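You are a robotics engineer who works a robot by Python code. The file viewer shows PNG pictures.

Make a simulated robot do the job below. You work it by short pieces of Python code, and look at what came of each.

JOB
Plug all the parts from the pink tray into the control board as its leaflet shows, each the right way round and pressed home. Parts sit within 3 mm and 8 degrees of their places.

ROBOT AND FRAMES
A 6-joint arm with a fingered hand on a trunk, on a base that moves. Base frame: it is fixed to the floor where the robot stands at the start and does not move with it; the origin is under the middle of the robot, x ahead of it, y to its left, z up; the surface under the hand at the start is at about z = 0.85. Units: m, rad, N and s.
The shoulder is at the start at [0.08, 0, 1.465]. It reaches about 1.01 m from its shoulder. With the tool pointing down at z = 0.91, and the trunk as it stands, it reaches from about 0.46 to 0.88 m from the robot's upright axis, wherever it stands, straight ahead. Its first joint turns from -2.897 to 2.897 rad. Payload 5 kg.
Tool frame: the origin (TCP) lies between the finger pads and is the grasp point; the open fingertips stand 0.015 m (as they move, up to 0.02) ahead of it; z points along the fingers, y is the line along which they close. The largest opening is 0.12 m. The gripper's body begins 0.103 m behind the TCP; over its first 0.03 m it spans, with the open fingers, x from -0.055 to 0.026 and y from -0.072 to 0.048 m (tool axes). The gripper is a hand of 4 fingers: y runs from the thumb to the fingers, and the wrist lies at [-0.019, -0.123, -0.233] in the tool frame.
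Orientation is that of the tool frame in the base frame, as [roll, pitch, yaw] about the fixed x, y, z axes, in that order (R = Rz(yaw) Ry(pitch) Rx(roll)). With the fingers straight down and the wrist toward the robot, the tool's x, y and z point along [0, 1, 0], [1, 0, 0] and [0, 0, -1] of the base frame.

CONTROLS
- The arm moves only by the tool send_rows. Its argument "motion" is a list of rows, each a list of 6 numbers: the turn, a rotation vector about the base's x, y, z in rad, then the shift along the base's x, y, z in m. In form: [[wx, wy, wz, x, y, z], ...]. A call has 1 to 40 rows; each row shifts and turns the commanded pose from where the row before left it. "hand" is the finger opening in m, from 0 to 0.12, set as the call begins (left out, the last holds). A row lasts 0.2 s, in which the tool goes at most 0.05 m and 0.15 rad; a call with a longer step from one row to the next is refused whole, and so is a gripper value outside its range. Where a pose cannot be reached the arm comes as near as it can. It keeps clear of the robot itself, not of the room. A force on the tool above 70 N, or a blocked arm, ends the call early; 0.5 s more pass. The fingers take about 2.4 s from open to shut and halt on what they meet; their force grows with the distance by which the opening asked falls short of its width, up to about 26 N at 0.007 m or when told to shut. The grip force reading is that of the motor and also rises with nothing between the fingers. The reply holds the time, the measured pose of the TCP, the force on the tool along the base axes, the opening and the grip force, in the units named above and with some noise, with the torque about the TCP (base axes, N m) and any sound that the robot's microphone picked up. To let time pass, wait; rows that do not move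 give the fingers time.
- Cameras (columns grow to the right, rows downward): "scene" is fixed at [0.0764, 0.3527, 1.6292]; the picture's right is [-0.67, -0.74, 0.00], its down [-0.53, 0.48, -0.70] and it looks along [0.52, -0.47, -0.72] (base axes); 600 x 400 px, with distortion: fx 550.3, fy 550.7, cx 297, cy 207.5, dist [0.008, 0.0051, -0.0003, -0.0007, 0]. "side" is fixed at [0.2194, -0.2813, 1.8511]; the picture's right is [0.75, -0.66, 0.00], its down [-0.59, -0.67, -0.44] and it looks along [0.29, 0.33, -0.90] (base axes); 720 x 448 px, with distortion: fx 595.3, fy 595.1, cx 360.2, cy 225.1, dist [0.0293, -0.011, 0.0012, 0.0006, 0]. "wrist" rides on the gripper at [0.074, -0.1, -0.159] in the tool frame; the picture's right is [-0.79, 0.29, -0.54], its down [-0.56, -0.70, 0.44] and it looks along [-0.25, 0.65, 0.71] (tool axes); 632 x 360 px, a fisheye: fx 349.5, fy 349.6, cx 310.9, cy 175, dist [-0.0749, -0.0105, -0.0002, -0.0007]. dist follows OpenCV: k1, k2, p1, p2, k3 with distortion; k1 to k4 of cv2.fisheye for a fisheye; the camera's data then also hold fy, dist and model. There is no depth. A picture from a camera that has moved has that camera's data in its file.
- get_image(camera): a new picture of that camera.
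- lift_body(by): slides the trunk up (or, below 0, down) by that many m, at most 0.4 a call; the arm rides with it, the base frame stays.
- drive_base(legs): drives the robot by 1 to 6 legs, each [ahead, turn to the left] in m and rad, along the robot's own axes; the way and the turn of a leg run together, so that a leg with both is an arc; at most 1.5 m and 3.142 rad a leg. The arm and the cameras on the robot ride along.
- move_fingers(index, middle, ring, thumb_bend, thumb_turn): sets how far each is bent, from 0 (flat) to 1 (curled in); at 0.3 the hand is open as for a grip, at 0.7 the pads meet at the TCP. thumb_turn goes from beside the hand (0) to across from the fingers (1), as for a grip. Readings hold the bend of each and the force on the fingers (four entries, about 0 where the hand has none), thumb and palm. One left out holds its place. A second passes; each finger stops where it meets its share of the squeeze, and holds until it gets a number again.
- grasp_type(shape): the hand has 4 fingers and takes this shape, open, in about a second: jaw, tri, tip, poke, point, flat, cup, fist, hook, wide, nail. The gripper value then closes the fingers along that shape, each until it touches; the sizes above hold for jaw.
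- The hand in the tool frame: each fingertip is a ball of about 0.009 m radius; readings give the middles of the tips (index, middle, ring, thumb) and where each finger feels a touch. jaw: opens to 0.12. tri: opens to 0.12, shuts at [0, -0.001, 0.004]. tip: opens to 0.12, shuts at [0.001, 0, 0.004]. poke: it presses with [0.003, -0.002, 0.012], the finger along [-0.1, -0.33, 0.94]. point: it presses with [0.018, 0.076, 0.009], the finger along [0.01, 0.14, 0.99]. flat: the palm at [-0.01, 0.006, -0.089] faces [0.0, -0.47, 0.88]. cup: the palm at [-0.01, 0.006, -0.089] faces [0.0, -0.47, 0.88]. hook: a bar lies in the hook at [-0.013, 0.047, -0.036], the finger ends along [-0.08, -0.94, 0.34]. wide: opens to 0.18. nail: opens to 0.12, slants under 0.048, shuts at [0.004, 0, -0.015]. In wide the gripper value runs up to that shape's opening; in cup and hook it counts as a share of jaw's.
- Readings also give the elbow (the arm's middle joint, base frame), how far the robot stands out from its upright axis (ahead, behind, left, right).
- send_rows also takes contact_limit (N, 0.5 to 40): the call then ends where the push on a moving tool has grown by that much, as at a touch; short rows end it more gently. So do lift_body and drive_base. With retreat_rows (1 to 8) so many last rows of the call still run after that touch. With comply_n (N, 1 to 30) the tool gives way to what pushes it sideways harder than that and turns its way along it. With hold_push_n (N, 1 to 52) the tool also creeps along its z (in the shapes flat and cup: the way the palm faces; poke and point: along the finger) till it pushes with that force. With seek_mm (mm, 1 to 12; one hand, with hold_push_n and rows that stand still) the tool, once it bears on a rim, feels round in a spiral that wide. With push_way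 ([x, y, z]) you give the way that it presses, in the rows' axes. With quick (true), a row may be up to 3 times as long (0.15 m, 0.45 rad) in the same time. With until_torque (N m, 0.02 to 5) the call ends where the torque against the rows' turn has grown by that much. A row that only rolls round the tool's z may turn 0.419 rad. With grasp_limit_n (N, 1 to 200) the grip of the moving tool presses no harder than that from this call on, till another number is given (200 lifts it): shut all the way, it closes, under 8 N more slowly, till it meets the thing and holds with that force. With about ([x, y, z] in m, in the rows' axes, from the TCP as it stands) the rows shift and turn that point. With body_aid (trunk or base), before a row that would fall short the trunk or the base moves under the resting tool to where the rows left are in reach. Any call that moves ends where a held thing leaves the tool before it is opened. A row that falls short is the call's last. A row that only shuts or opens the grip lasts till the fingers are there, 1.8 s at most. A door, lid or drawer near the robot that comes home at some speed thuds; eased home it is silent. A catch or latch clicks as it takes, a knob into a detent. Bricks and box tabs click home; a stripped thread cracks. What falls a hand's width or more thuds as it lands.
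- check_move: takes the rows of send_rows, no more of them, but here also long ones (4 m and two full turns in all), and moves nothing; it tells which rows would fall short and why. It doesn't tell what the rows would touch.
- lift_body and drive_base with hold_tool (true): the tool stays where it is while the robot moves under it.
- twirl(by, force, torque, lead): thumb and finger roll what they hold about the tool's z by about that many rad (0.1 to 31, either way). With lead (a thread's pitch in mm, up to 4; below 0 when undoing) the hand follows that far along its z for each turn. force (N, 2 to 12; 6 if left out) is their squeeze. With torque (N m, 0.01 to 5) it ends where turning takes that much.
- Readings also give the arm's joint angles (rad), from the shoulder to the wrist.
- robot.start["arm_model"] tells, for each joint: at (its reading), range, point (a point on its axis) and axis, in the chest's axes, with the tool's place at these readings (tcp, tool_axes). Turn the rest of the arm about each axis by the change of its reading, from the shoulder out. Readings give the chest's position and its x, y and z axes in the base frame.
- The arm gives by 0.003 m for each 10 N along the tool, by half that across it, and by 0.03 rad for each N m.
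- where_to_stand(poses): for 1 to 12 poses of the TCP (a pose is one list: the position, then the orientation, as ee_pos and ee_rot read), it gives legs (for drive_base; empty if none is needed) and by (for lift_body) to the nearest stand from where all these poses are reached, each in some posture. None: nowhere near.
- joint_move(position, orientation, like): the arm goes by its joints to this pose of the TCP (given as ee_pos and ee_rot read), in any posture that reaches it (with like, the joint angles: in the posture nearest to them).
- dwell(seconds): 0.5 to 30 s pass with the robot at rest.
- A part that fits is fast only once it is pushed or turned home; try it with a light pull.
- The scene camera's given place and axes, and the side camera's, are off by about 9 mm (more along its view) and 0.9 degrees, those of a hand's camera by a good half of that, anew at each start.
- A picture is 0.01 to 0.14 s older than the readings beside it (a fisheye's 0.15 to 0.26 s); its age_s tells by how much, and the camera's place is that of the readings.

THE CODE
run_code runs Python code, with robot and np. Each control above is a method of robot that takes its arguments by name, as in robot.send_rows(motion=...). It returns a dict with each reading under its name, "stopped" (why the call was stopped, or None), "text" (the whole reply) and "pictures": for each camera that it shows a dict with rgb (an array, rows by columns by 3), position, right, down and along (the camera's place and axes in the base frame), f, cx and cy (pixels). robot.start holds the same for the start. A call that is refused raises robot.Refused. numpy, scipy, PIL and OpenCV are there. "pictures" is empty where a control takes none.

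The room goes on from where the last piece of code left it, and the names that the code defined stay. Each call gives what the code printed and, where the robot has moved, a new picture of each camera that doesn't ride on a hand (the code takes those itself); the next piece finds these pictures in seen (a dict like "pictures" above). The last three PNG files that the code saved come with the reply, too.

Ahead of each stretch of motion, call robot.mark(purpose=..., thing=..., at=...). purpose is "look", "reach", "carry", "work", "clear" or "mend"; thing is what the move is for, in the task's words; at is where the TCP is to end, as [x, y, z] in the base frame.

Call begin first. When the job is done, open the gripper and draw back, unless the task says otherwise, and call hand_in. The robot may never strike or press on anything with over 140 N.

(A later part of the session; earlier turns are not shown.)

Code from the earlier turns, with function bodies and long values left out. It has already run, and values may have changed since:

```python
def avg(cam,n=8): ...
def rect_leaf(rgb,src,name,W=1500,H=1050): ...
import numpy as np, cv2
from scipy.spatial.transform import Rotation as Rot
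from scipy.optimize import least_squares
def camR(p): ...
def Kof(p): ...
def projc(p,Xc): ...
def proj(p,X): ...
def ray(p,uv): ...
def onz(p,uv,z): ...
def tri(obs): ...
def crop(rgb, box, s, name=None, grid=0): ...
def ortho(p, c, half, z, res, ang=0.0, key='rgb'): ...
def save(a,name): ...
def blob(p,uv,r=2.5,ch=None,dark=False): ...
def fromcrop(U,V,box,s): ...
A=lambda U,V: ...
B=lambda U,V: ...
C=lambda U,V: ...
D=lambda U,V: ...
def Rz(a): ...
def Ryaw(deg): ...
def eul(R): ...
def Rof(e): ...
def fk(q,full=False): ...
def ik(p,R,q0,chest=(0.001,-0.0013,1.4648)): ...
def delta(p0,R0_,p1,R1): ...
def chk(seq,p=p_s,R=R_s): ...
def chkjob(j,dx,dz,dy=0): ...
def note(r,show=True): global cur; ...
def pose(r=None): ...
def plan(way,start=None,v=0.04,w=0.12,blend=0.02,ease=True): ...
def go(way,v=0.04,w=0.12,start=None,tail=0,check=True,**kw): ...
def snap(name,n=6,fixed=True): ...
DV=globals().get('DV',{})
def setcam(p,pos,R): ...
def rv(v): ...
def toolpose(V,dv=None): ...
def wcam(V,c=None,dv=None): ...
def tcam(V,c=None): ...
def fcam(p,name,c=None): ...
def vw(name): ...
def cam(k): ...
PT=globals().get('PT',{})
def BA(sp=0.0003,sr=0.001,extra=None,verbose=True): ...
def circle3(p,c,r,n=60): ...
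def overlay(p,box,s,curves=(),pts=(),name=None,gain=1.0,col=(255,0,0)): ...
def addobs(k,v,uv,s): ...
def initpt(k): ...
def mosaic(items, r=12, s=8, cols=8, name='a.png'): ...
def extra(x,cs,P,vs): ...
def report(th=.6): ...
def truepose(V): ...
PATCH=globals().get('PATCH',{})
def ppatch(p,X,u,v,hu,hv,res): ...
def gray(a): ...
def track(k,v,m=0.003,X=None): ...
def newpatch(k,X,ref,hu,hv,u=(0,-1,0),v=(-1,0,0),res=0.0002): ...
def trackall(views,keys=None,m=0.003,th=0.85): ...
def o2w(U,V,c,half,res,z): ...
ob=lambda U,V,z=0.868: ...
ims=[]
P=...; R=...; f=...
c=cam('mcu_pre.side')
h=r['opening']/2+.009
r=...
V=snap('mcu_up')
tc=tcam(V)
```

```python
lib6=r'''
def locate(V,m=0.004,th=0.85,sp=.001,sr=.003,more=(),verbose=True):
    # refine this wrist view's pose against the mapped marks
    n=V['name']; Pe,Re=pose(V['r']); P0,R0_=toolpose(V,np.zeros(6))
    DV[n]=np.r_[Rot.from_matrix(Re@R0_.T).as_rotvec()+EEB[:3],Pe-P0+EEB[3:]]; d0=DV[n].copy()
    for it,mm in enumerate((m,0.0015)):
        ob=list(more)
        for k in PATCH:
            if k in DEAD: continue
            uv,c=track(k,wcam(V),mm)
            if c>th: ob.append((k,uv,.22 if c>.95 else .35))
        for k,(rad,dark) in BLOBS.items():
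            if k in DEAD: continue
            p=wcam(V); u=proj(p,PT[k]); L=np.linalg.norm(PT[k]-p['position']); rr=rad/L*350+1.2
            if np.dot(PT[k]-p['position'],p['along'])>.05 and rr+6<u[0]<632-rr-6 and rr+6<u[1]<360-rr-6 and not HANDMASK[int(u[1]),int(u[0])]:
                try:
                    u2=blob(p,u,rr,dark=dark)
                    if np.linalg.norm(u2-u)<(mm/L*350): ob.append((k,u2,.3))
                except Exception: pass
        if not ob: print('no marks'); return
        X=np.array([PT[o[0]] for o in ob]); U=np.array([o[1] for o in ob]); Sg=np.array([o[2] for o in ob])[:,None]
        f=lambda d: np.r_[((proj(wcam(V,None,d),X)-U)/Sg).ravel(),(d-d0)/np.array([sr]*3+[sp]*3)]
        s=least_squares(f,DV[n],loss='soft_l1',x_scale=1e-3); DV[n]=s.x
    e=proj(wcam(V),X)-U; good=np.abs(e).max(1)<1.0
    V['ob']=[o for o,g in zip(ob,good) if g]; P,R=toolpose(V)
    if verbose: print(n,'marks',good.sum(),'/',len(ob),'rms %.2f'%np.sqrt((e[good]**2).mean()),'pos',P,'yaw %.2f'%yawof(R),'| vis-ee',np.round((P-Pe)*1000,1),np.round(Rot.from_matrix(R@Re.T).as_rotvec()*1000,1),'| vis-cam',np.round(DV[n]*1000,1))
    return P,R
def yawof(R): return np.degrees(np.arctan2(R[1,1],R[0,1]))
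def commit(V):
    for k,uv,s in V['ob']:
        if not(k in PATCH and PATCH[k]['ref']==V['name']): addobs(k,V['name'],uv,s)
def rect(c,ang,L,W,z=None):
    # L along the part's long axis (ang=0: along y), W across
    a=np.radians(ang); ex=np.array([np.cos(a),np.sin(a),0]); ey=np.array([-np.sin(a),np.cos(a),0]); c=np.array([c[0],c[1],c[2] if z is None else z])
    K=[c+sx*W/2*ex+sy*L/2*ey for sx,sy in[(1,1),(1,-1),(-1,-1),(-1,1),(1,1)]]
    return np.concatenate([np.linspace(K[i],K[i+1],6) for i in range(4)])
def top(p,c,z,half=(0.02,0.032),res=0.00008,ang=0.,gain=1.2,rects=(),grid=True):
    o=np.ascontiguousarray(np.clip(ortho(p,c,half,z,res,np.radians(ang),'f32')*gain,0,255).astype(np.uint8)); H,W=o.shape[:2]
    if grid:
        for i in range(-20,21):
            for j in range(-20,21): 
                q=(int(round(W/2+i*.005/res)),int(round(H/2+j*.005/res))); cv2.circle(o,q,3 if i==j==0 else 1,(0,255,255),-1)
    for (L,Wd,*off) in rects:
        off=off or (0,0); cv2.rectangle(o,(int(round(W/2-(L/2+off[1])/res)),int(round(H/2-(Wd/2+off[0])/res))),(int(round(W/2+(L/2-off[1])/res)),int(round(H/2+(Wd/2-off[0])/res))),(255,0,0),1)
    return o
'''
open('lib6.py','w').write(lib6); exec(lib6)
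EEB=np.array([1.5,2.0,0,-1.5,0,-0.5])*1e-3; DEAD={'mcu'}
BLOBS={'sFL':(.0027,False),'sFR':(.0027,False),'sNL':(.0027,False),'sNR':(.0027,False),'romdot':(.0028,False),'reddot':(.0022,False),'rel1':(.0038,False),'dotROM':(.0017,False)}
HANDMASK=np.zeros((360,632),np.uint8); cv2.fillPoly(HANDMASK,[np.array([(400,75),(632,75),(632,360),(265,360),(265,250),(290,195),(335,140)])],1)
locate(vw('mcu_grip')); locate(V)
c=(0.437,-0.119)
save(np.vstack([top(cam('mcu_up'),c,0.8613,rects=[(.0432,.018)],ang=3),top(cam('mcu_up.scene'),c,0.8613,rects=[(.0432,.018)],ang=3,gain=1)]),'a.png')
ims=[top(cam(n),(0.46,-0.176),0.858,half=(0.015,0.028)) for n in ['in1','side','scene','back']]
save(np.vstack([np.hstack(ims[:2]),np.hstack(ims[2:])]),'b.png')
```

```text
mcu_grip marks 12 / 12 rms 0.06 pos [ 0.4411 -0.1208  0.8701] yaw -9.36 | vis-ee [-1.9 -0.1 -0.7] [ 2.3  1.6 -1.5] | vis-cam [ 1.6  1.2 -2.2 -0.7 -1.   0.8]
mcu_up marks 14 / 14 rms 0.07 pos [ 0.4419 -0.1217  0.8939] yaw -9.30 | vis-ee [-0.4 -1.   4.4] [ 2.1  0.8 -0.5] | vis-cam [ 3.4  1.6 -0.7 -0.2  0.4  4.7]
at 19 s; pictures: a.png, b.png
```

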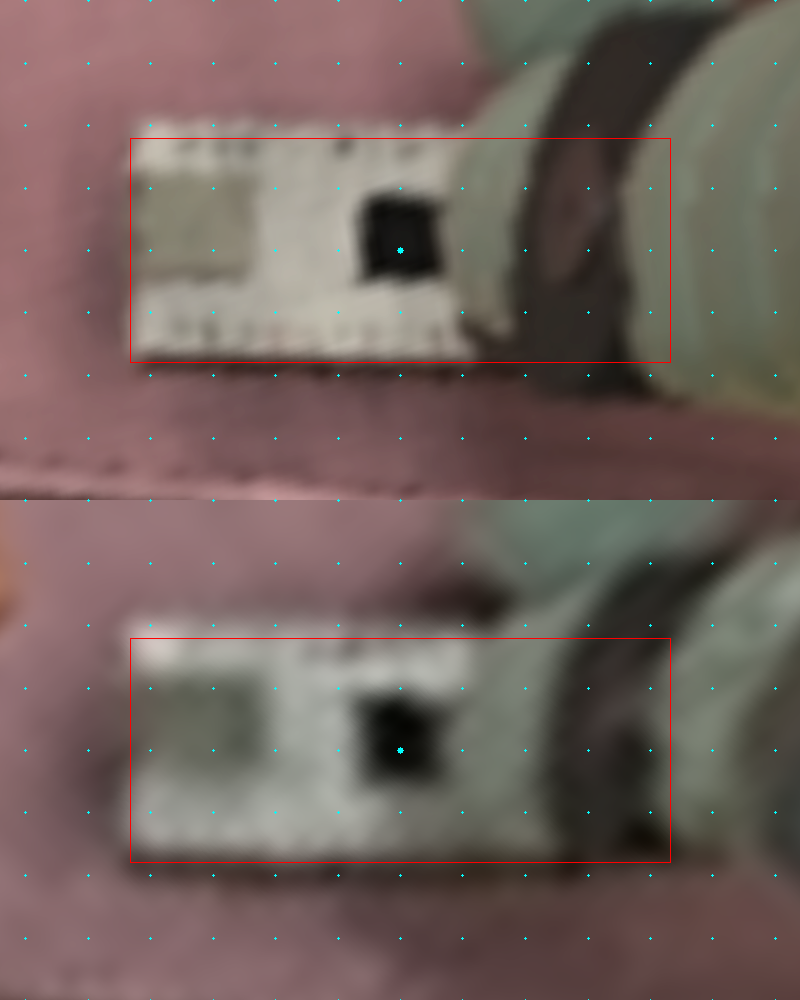

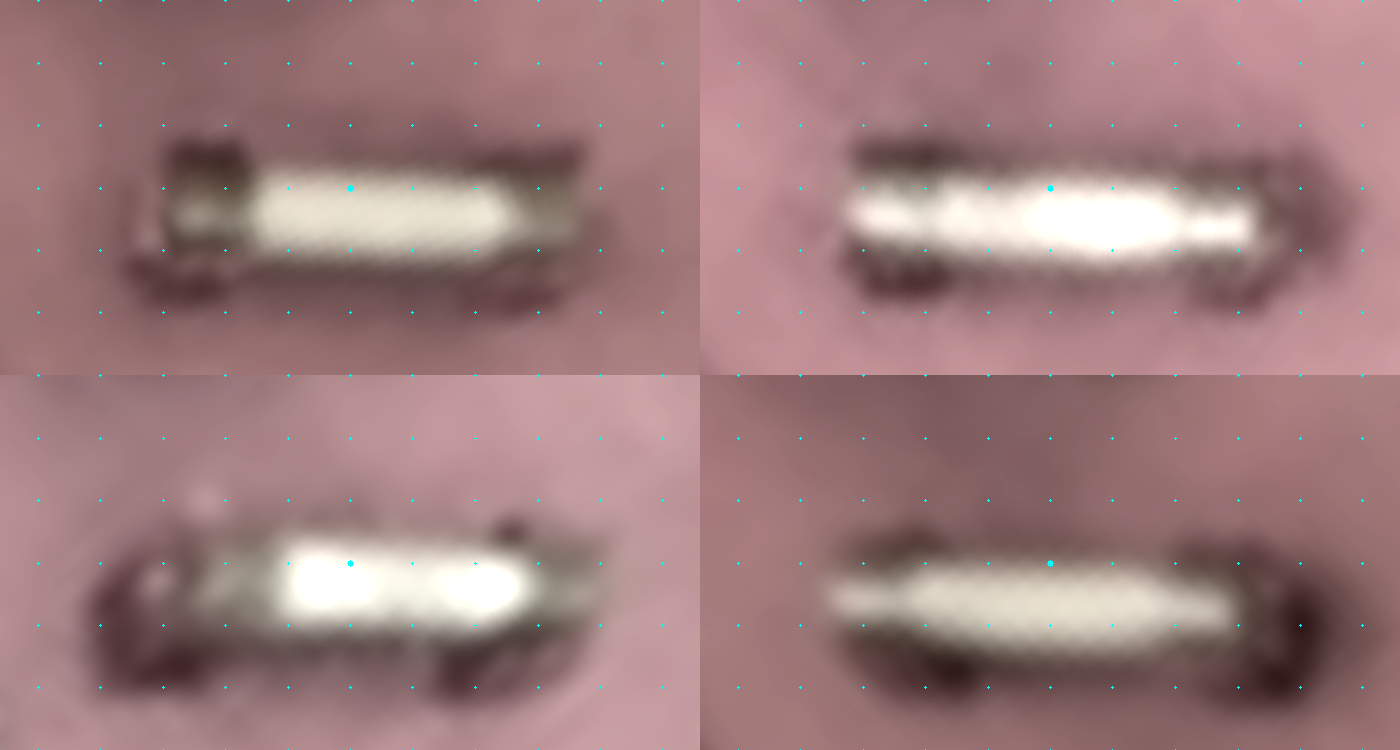

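```python
def colblob(p,X,test,rad):
    u=proj(p,X); L=np.linalg.norm(X-p['position']); n=int(rad/L*p['f'])+2; x0,y0=int(u[0]),int(u[1])
    Pp=p['f32'][y0-n:y0+n+1,x0-n:x0+n+1]; w=test(Pp); Y,Xx=np.mgrid[y0-n:y0+n+1,x0-n:x0+n+1]; return np.array([(w*Xx).sum(),(w*Y).sum()])/w.sum()
kt=lambda P: np.clip((P[...,1]/(P[...,0]+1)-0.70)/0.06,0,1)*np.clip((0.62-P[...,2]/(P[...,1]+1))/0.15,0,1)
ob_=[(cam(v),colblob(cam(v),np.array([0.486,-0.102,0.867]),kt,0.014)) for v in ['in1','in2b','mcu_pre','mcu_up','scene','side']]
X,e=tri(ob_); print('knob',X,e); KNOB=X
ims=[top(cam(n),X[:2],X[2],half=(0.018,0.018),rects=[(.017,.017)]) for n in ['in1','in2b','mcu_pre','mcu_up','scene','side']]
save(np.vstack([np.hstack(ims[:3]),np.hstack(ims[3:])]),'a.png')
ims=[top(cam(n),(0.5375,-0.111),0.860,half=(0.016,0.028),ang=-24,rects=[(.037,.014)]) for n in ['in1','in2b','mcu_pre','mcu_up','scene','side']]
save(np.vstack([np.hstack(ims[:2]),np.hstack(ims[2:4]),np.hstack(ims[4:])]),'b.png')
crop(vw('mcu_pre')['wrist']['f32']*1.3,(105,165,205,245),10,'c.png');
```

```text
knob [ 0.4866 -0.1031  0.8657] [array([-0.19,  0.03]), array([-0.18,  0.16]), array([-0.3 ,  0.69]), array([-0.18,  0.24]), array([ 0.01, -0.4 ]), array([ 0.1 , -0.23])]
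at 19 s; pictures: a.png, b.png, c.png
```

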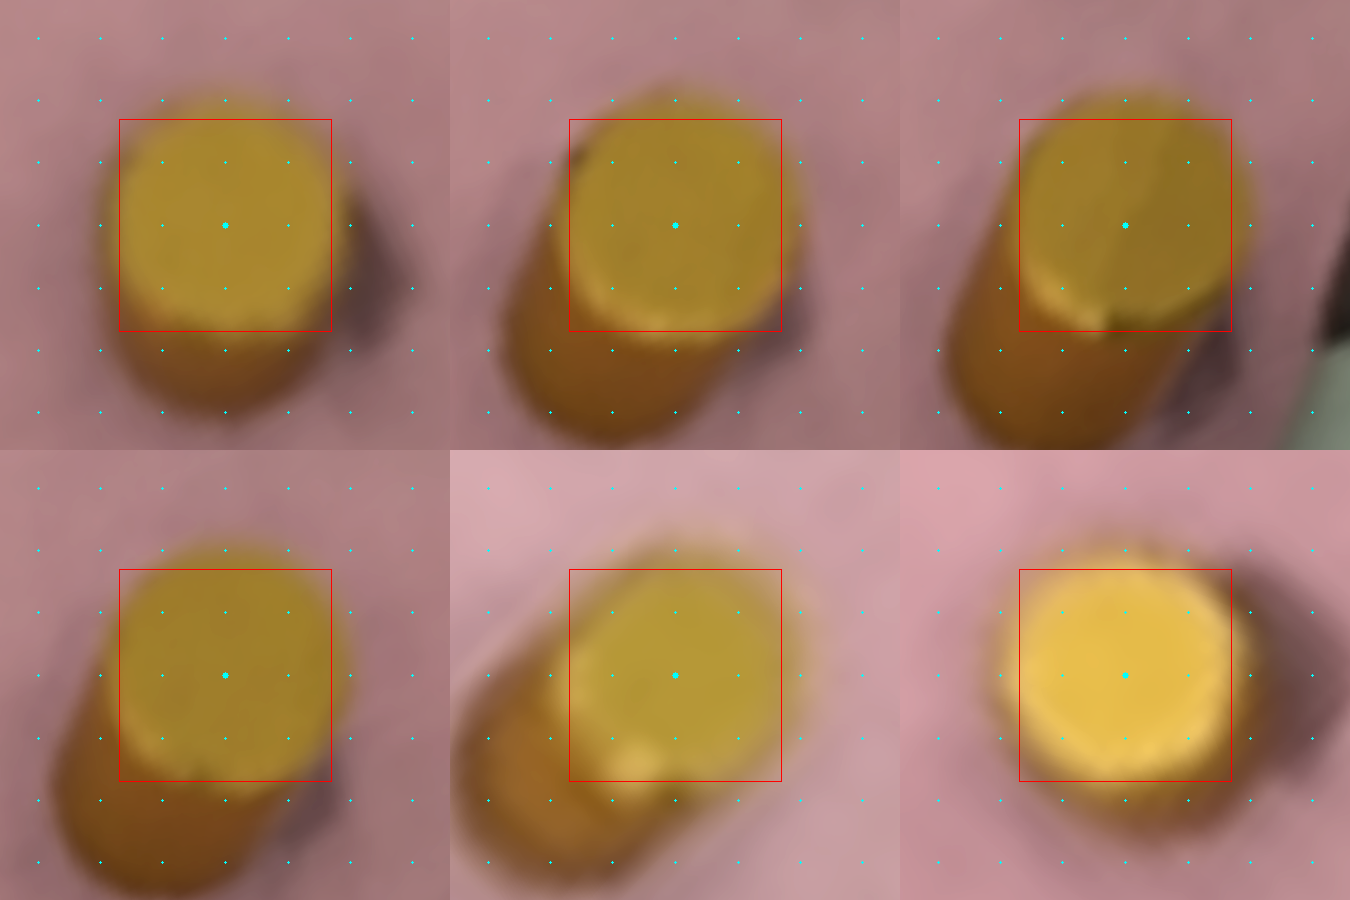

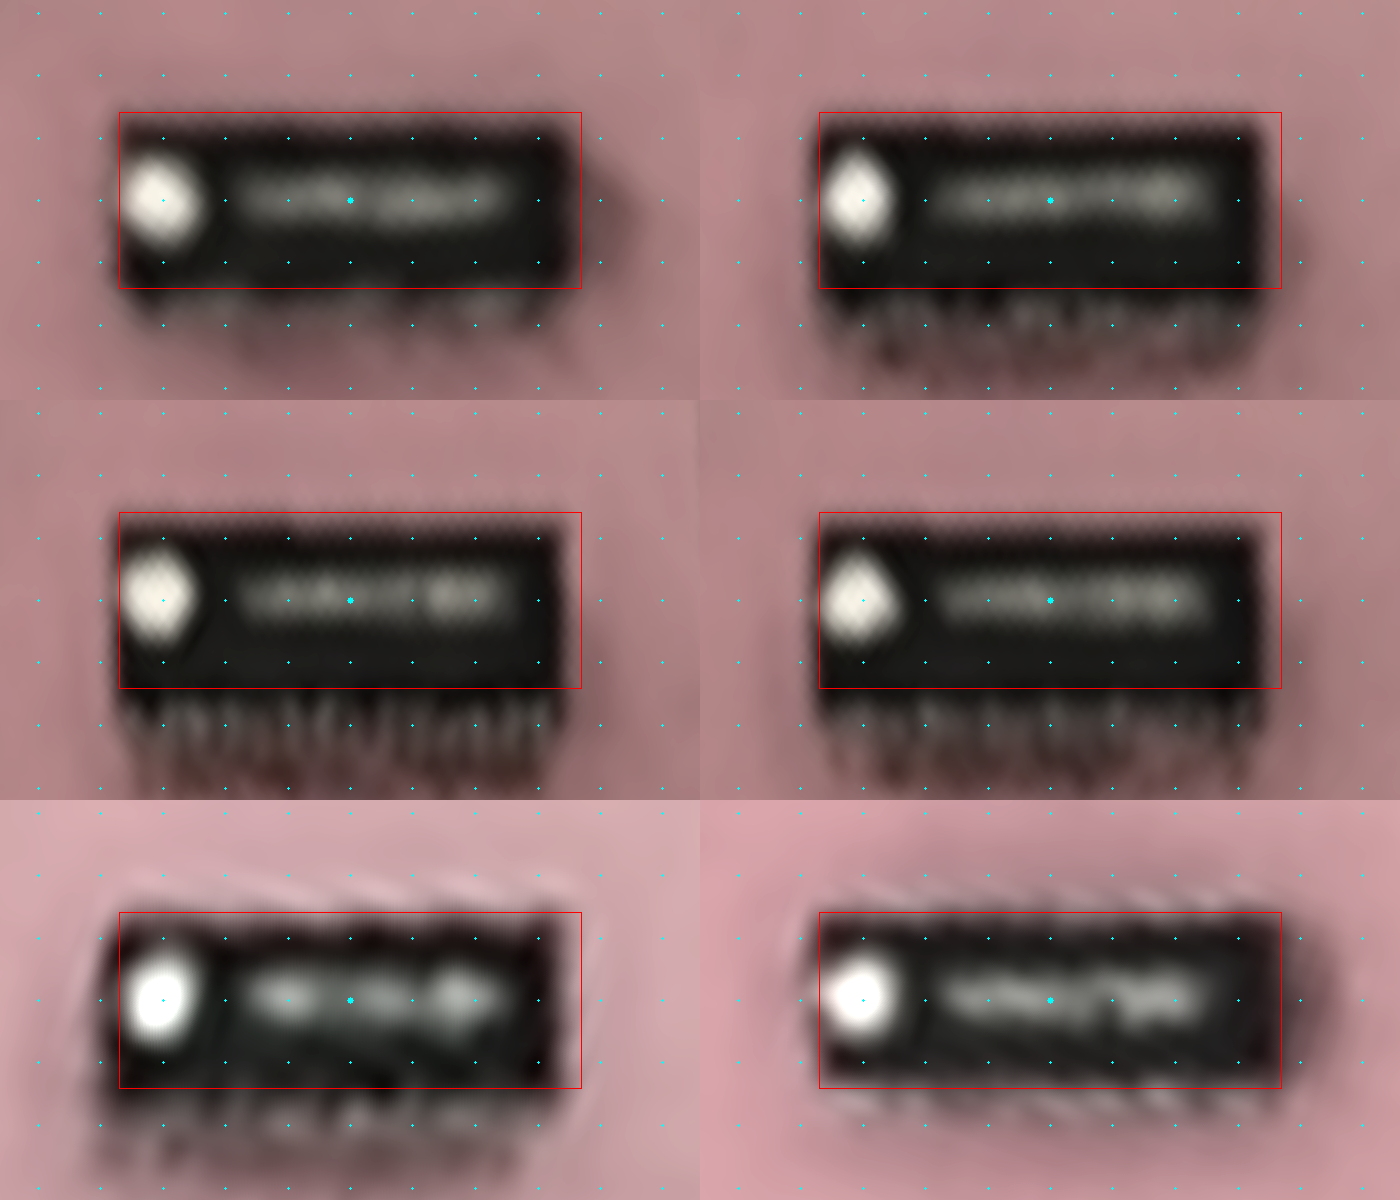

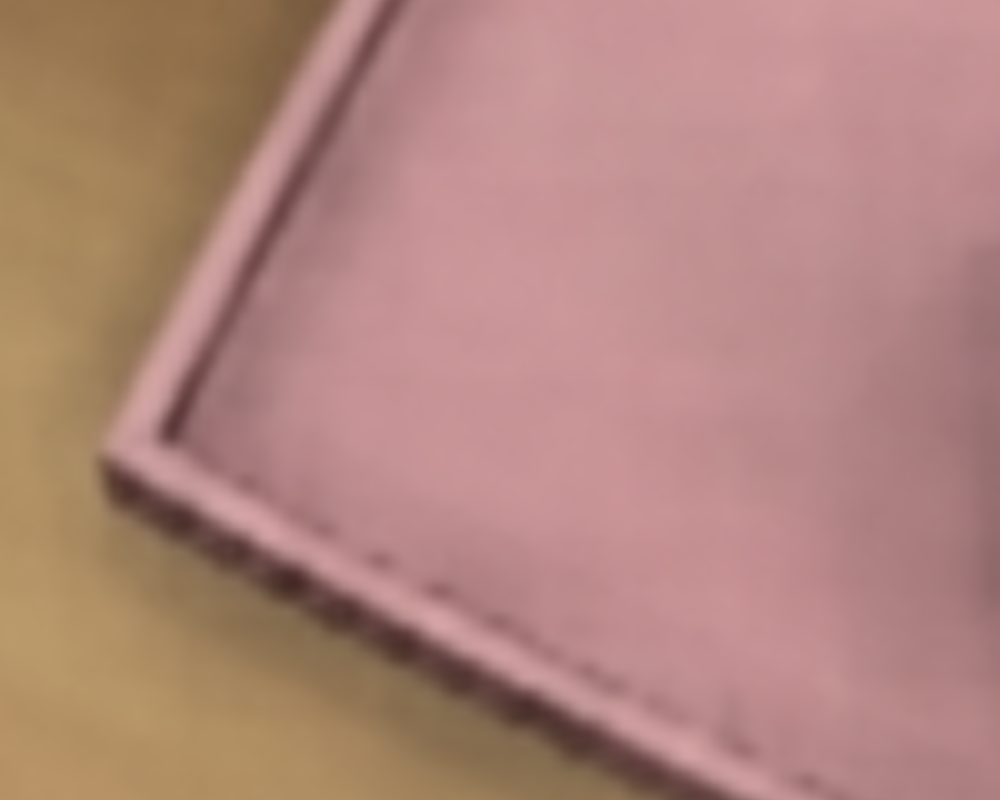

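```python
robot.mark(purpose='mend',thing='controller module',at=[0.448,-0.119,0.868])
P,R=toolpose(V); P[2]=0.8890
r=go([((0.4395,-0.1190,0.886),1.5),((0.4395,-0.1190,0.8712),1.5),((0.4478,-0.1186,0.8712),1.5)],v=0.005,w=0.1,start=(P,R),hand=0.023,tail=2)
r=note(robot.send_rows(motion=[[0,0,0,0,0,-0.001]]*7+[[0]*6]*2,contact_limit=2.0)); print(r['text'])
V=snap('mcu_pre2'); locate(V)
tc=tcam(V); h=r['opening']/2+.009
overlay(tc,(230,170,400,320),7,[circle3(tc,np.array([0,h,.0045]),0.009),circle3(tc,np.array([0,-h,.0045]),0.009)],[[0,0,.0045]],'a.png',1.3);
P,R=toolpose(V)
save(top(cam('mcu_pre2'),P[:2],0.8613,rects=[(.0432,.018)],ang=yawof(R)),'b.png')
```

```text
t 21.9 stop None pos [0.449, -0.1187, 0.8719] rot [3.138, 0.004, 1.595] F [-0.7, -0.2, 0.0] M [0.01, 0.01, 0.01] open 0.0215 grip 0.1 ff [0.0, 0.1, 0.1, 0.1, 0.0, 0.0]
t 23.3 stop stopped in row 4: the force on the tool changed by as much as was asked; the commanded pose now lies on the row's line, as far along as the tool got pos [0.447, -0.1189, 0.8694] rot [3.138, 0.004, 1.595] F [0.3, 0.9, 0.9] M [0.01, 0.03, 0.02] open 0.0222 grip 0.0 ff [0.5, 0.1, 0.1, 0.1, 0.0, 0.0]
clock: 23.3
ee_pos: [0.447, -0.1189, 0.8694]
ee_rot: [3.138, 0.004, 1.595]
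contact_force: [0.3, 0.9, 0.9]
moment: [0.01, 0.03, 0.02]
opening: 0.0222
grip_force: 0.0
shape: tip
bend: [0.61, 0.93, 0.95, 0.62, 1.0]
finger forces: [0.5, 0.1, 0.1, 0.1, 0.0, 0.0]
fingertips: [[0.0017, 0.0198, 0.0049], [-0.0119, -0.0043, -0.0546], [-0.0328, -0.0085, -0.0655], [0.0006, -0.0217, 0.0038]]
touch: [[0.005, 0.0228, 0.0171], -, -, -]
joint angles: [0.449, -0.133, 0.0, 1.955, 0.293, -1.239, -0.485]
elbow: [0.022, 0.0057, 1.0575]
joints allow a turn about the tool's z of: [1.92, -1.571]
trunk travel left (down, up): [-0.744, 0.096]
robot x, y, heading: [-0.0457, -0.001, -0.002]
stands out: [0.546, 0.296, 0.338, 0.338]
chest position: [-0.0472, 0.0001, 1.4652]
chest axes: [[1.0, 0.0001, 0.0], [-0.0001, 1.0, 0.0], [0.0, 0.0, 1.0]]
stopped in row 4: the force on the tool changed by as much as was asked; the commanded pose now lies on the row's line, as far along as the tool got
mcu_pre2 marks 12 / 12 rms 0.08 pos [ 0.4467 -0.1183  0.8694] yaw 1.39 | vis-ee [-0.3  0.6  0. ] [2.  1.1 0.1] | vis-cam [ 1.2  0.5 -2.7  0.2  0.2  0.4]
at 23 s; pictures: scene, side, a.png, b.png
```

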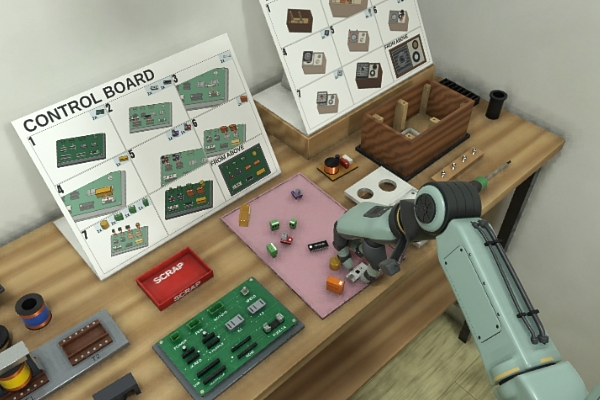

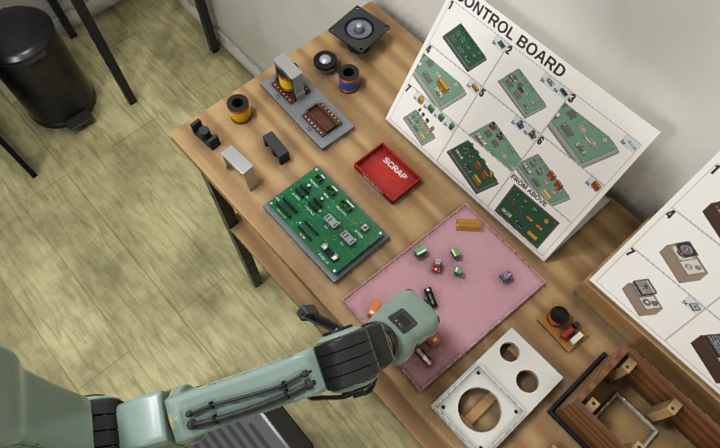

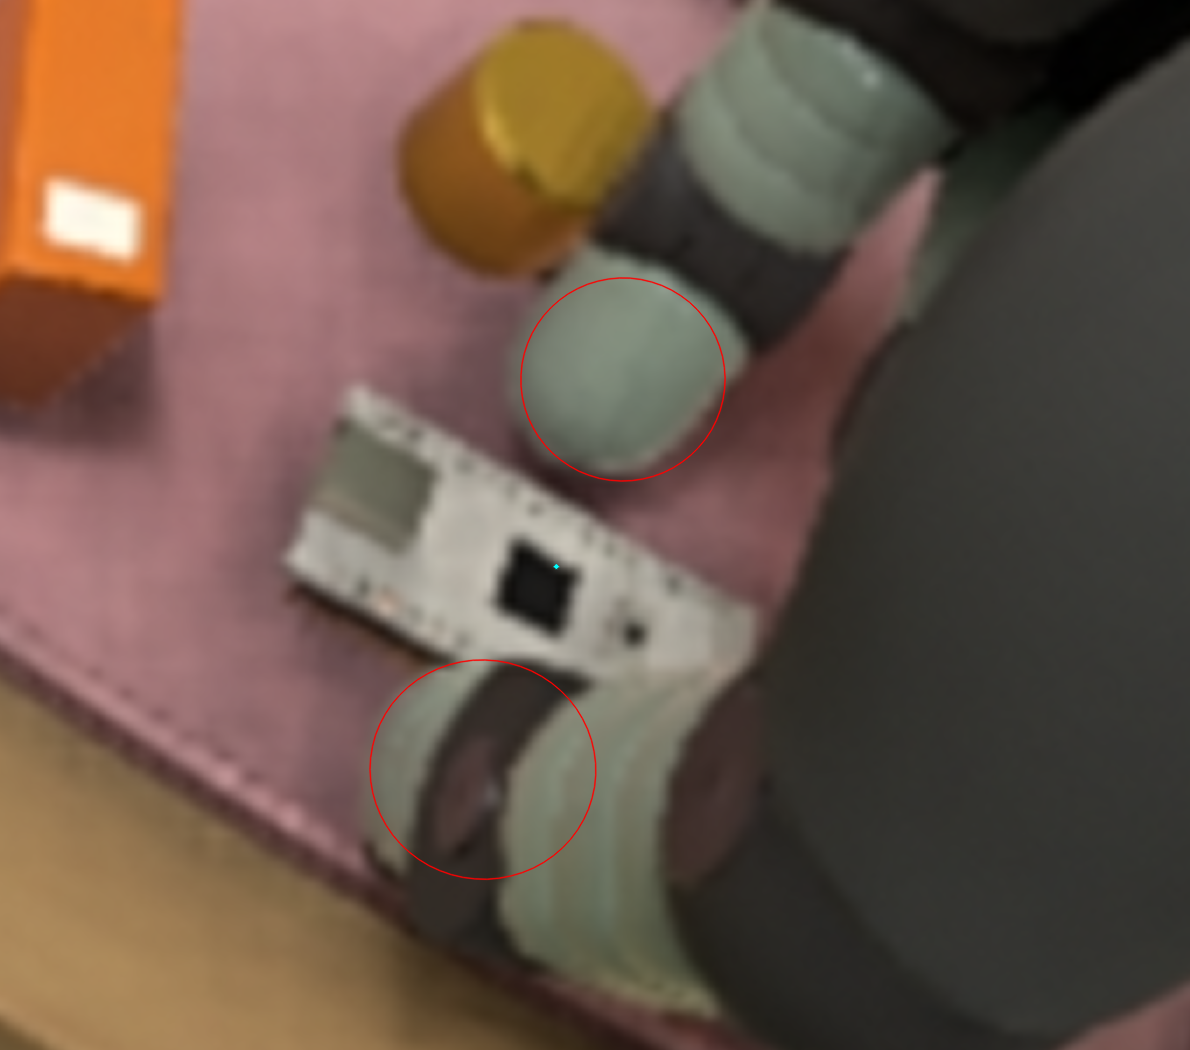

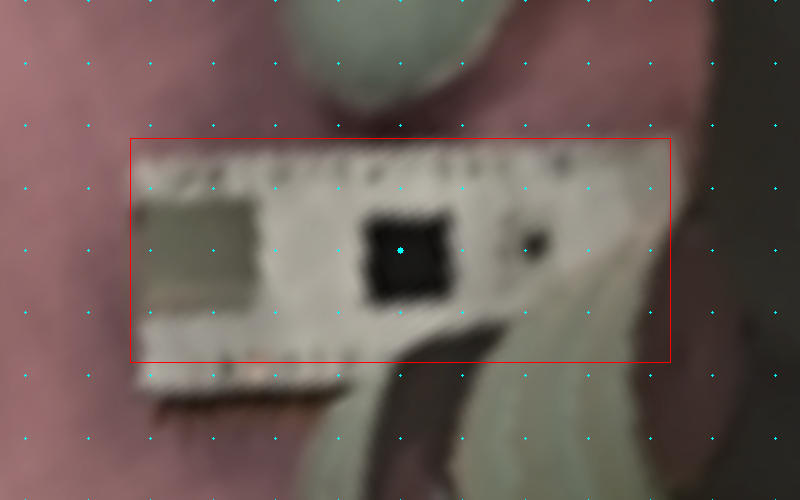

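```python
r=note(robot.send_rows(motion=[[0,0,0,-0.0005,0,0],[0]*6,[0]*6],hand=0.0,grasp_limit_n=5)); print(r['fingertips'][0],r['fingertips'][3],r.get('touch'))
if r['opening']>0.0135:
    r=note(robot.send_rows(motion=[[0,0,0,0,0,0.001],[0,0,0,0,0,0.002],[0,0,0,0,0,0.002]]+[[0]*6]*4)); print(r['fingertips'][0],r['fingertips'][3],r.get('touch'))
    if not r['stopped']: r=note(robot.dwell(seconds=1.5)); print(r['fingertips'][0],r['fingertips'][3],r.get('touch'))
V=snap('mcu_t2'); locate(V)
tc=tcam(V)
overlay(tc,(230,170,400,320),7,[],[[0,0,.0045]],'a.png',1.3);
```

```text
t 25.0 stop None pos [0.4469, -0.119, 0.8696] rot [3.138, 0.004, 1.595] F [-0.2, 0.7, 1.1] M [-0.03, 0.0, 0.01] open 0.0134 grip 5.5 ff [3.7, 0.0, 0.1, 0.0, 3.7, 0.0]
[0.0019, 0.0144, 0.0049] [-0.0006, -0.0168, 0.0028] [[0.0009, 0.0077, 0.0069], None, None, [0.0009, -0.0105, 0.0072]]
mcu_t2 marks 12 / 12 rms 0.08 pos [ 0.4466 -0.1185  0.8696] yaw 1.38 | vis-ee [-0.3  0.5  0. ] [ 1.7  1.7 -0.1] | vis-cam [ 1.2  0.6 -3.   0.1  0.1  0.4]
at 25 s; pictures: scene, side, a.png
```

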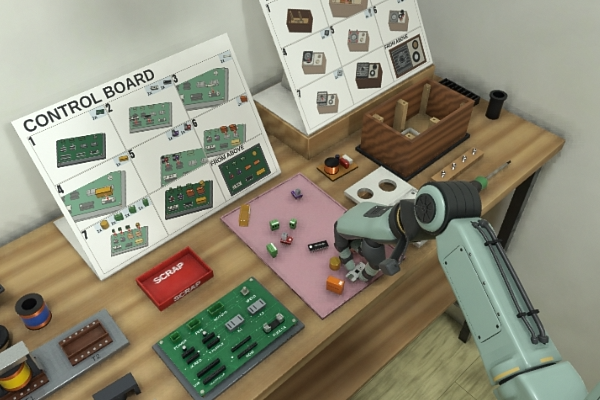

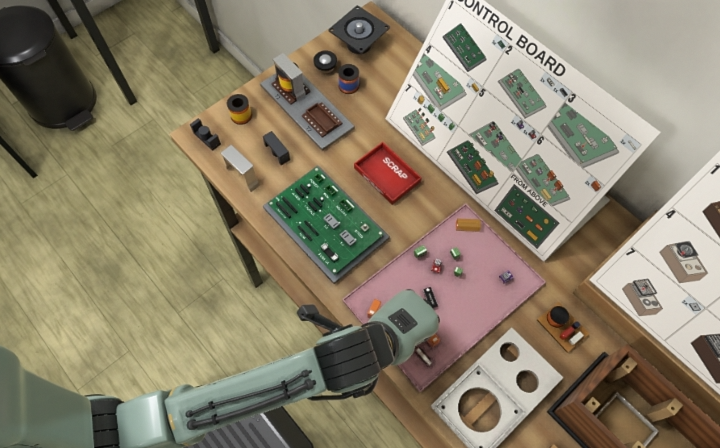

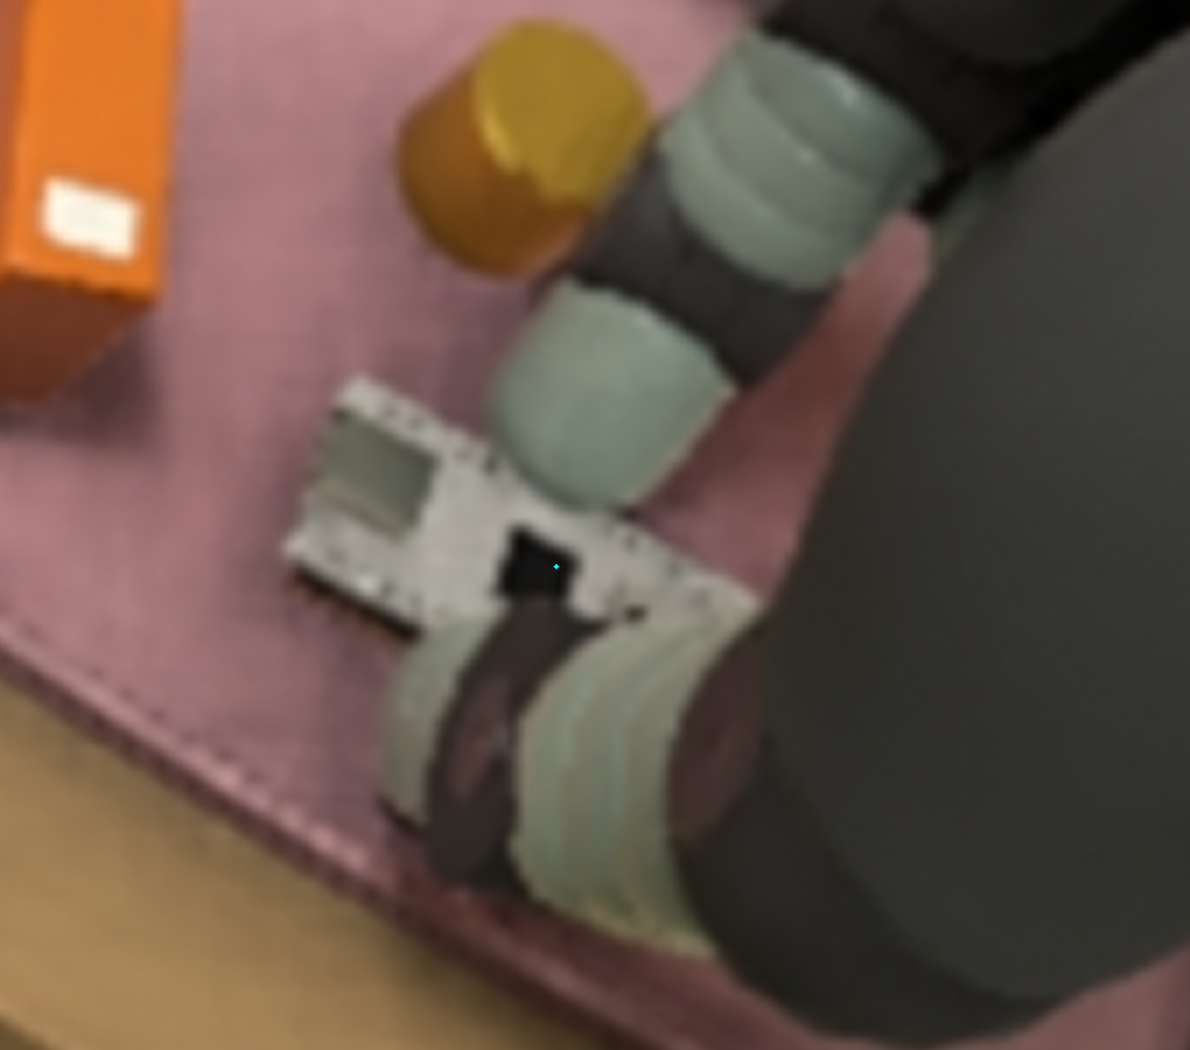

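```python
r=note(robot.send_rows(motion=[[0,0,0,0,0,0.001],[0,0,0,0,0,0.002],[0,0,0,0,0,0.002]]+[[0]*6]*4)); print(r['fingertips'][0],r['fingertips'][3],r.get('touch'))
if not r['stopped']: r=note(robot.dwell(seconds=1.5)); print(r['fingertips'][0],r['fingertips'][3],r.get('touch'))
V=snap('mcu_t3'); locate(V)
tc=tcam(V)
overlay(tc,(230,170,400,320),7,[],[[0,0,.0045]],'a.png',1.3);
```

```text
t 26.6 stop None pos [0.4482, -0.1179, 0.8761] rot [3.138, 0.004, 1.595] F [0.3, -0.7, 1.1] M [0.01, 0.01, -0.01] open 0.0135 grip 5.3 ff [1.6, 0.0, 0.0, 0.0, 1.3, 0.1]
[0.0025, 0.0116, 0.0038] [0.001, -0.0122, 0.0019] [[0.0027, 0.0041, 0.0062], None, None, [-0.0013, -0.0096, 0.0105]]
t 28.1 stop None pos [0.4481, -0.1178, 0.8761] rot [3.138, 0.004, 1.595] F [1.0, 0.0, 2.0] M [0.03, -0.01, -0.01] open 0.0134 grip 5.2 ff [1.9, 0.1, 0.0, 0.0, 1.2, 0.0]
[0.0025, 0.0116, 0.0038] [0.001, -0.0122, 0.0019] [[0.0016, 0.0043, 0.0063], None, None, [-0.001, -0.0089, 0.0114]]
mcu_t3 marks 12 / 12 rms 0.09 pos [ 0.4465 -0.1182  0.8739] yaw 1.41 | vis-ee [-1.6 -0.4 -2.2] [2.4 2.1 0.4] | vis-cam [ 2.1  1.7 -2.  -0.2  0.2  0.2]
at 28 s; pictures: scene, side, a.png
```

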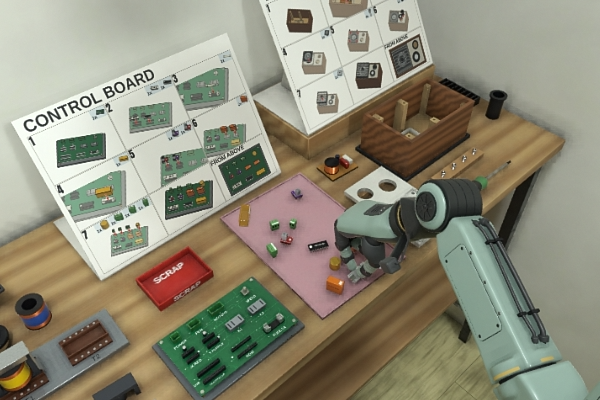

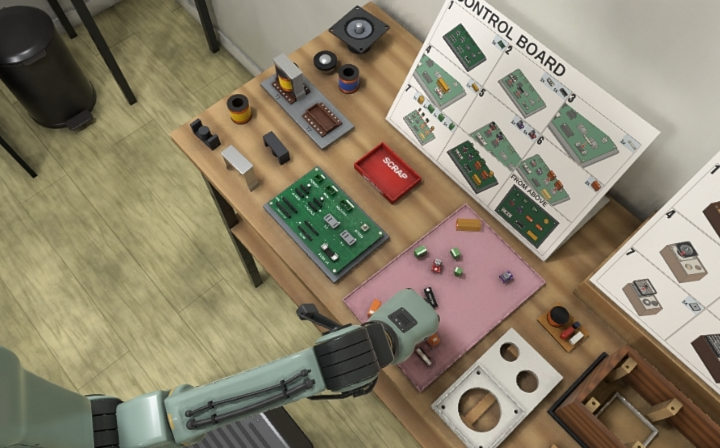

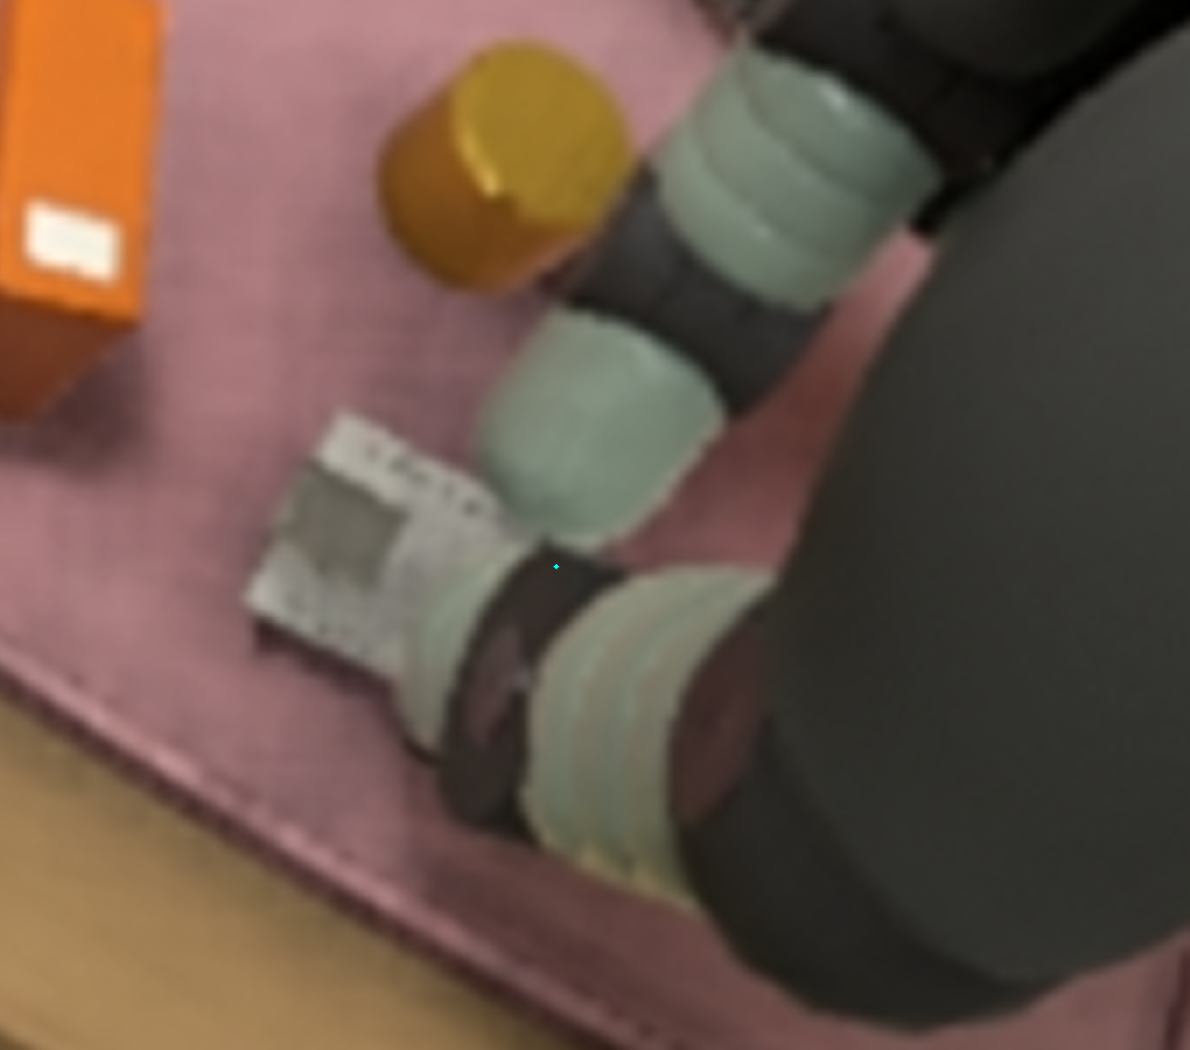

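```python
r=note(robot.send_rows(motion=[[0,0,0,0,0,-0.001],[0,0,0,0,0,-0.001],[0]*6],hand=0.024))
V=snap('mcu_t4'); locate(V); P,R=toolpose(V)
a=overlay(tcam(V),(230,170,400,320),5,[],[[0,0,.0045]],None,1.3)
save(a,'a.png'); print(r['fingertips'],r.get('touch'))
```

```text
t 29.1 stop None pos [0.4491, -0.1183, 0.8714] rot [3.138, 0.004, 1.595] F [-0.4, 0.5, -0.1] M [0.01, 0.02, 0.0] open 0.0242 grip 0.1 ff [0.1, 0.0, 0.1, 0.0, 0.1, 0.0]
mcu_t4 marks 12 / 12 rms 0.07 pos [ 0.4466 -0.1182  0.8713] yaw 1.44 | vis-ee [-2.5  0.1 -0.1] [3.  1.9 0.9] | vis-cam [ 2.5  0.5 -2.1  0.6 -0.2 -0.5]
[[0.0012, 0.0212, 0.005], [-0.0116, -0.0038, -0.056], [-0.0332, -0.0079, -0.0647], [-0.0004, -0.023, 0.0045]] None
at 29 s; pictures: scene, side, a.png
```

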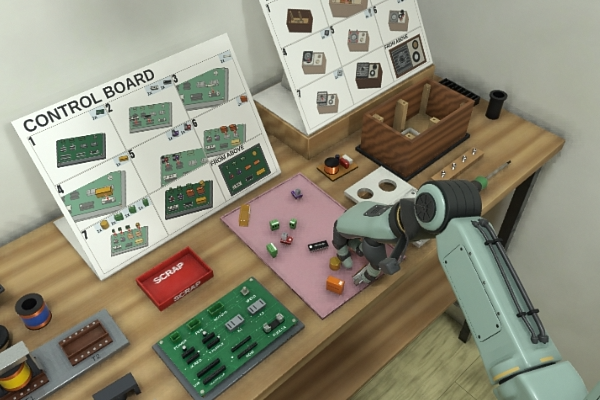

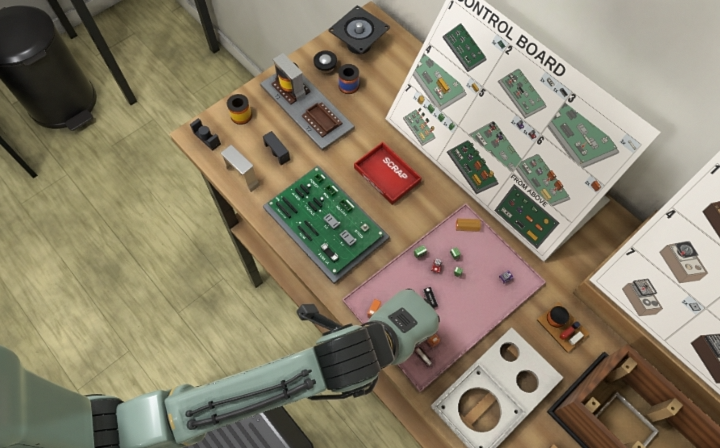

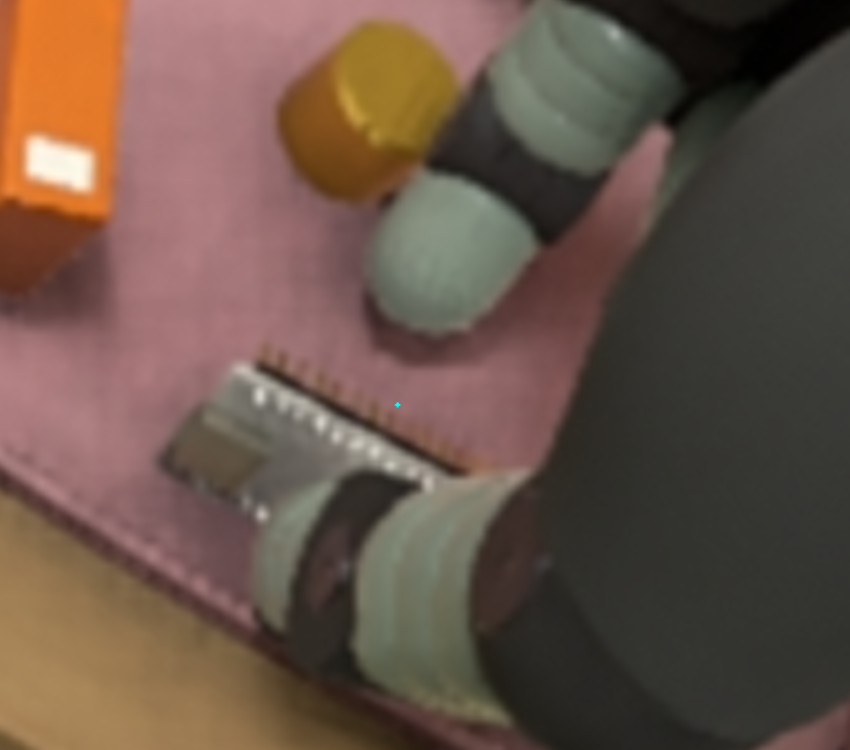

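```python
crop(V['wrist']['f32']*1.3,(250,225,350,300),12,'a.png'); crop(V['scene']['f32']*1.1,(335,250,395,300),18,'b.png');
Pw=cam('mcu_t4')
for z in (0.852,0.860,0.870):
    print(z,'top corner',onz(Pw,np.array((238,365))/5+(230,170),z),'low corner',onz(Pw,np.array((160,458))/5+(230,170),z),'pin',onz(Pw,np.array((266,345))/5+(230,170),z))
```

```text
0.852 top corner [ 0.448  -0.1031  0.852 ] low corner [ 0.4315 -0.0991  0.852 ] pin [ 0.4526 -0.1053  0.852 ]
0.86 top corner [ 0.4434 -0.1006  0.86  ] low corner [ 0.4276 -0.0968  0.86  ] pin [ 0.4479 -0.1027  0.86  ]
0.87 top corner [ 0.4377 -0.0975  0.87  ] low corner [ 0.4228 -0.0939  0.87  ] pin [ 0.4419 -0.0995  0.87  ]
at 29 s; pictures: a.png, b.png
```

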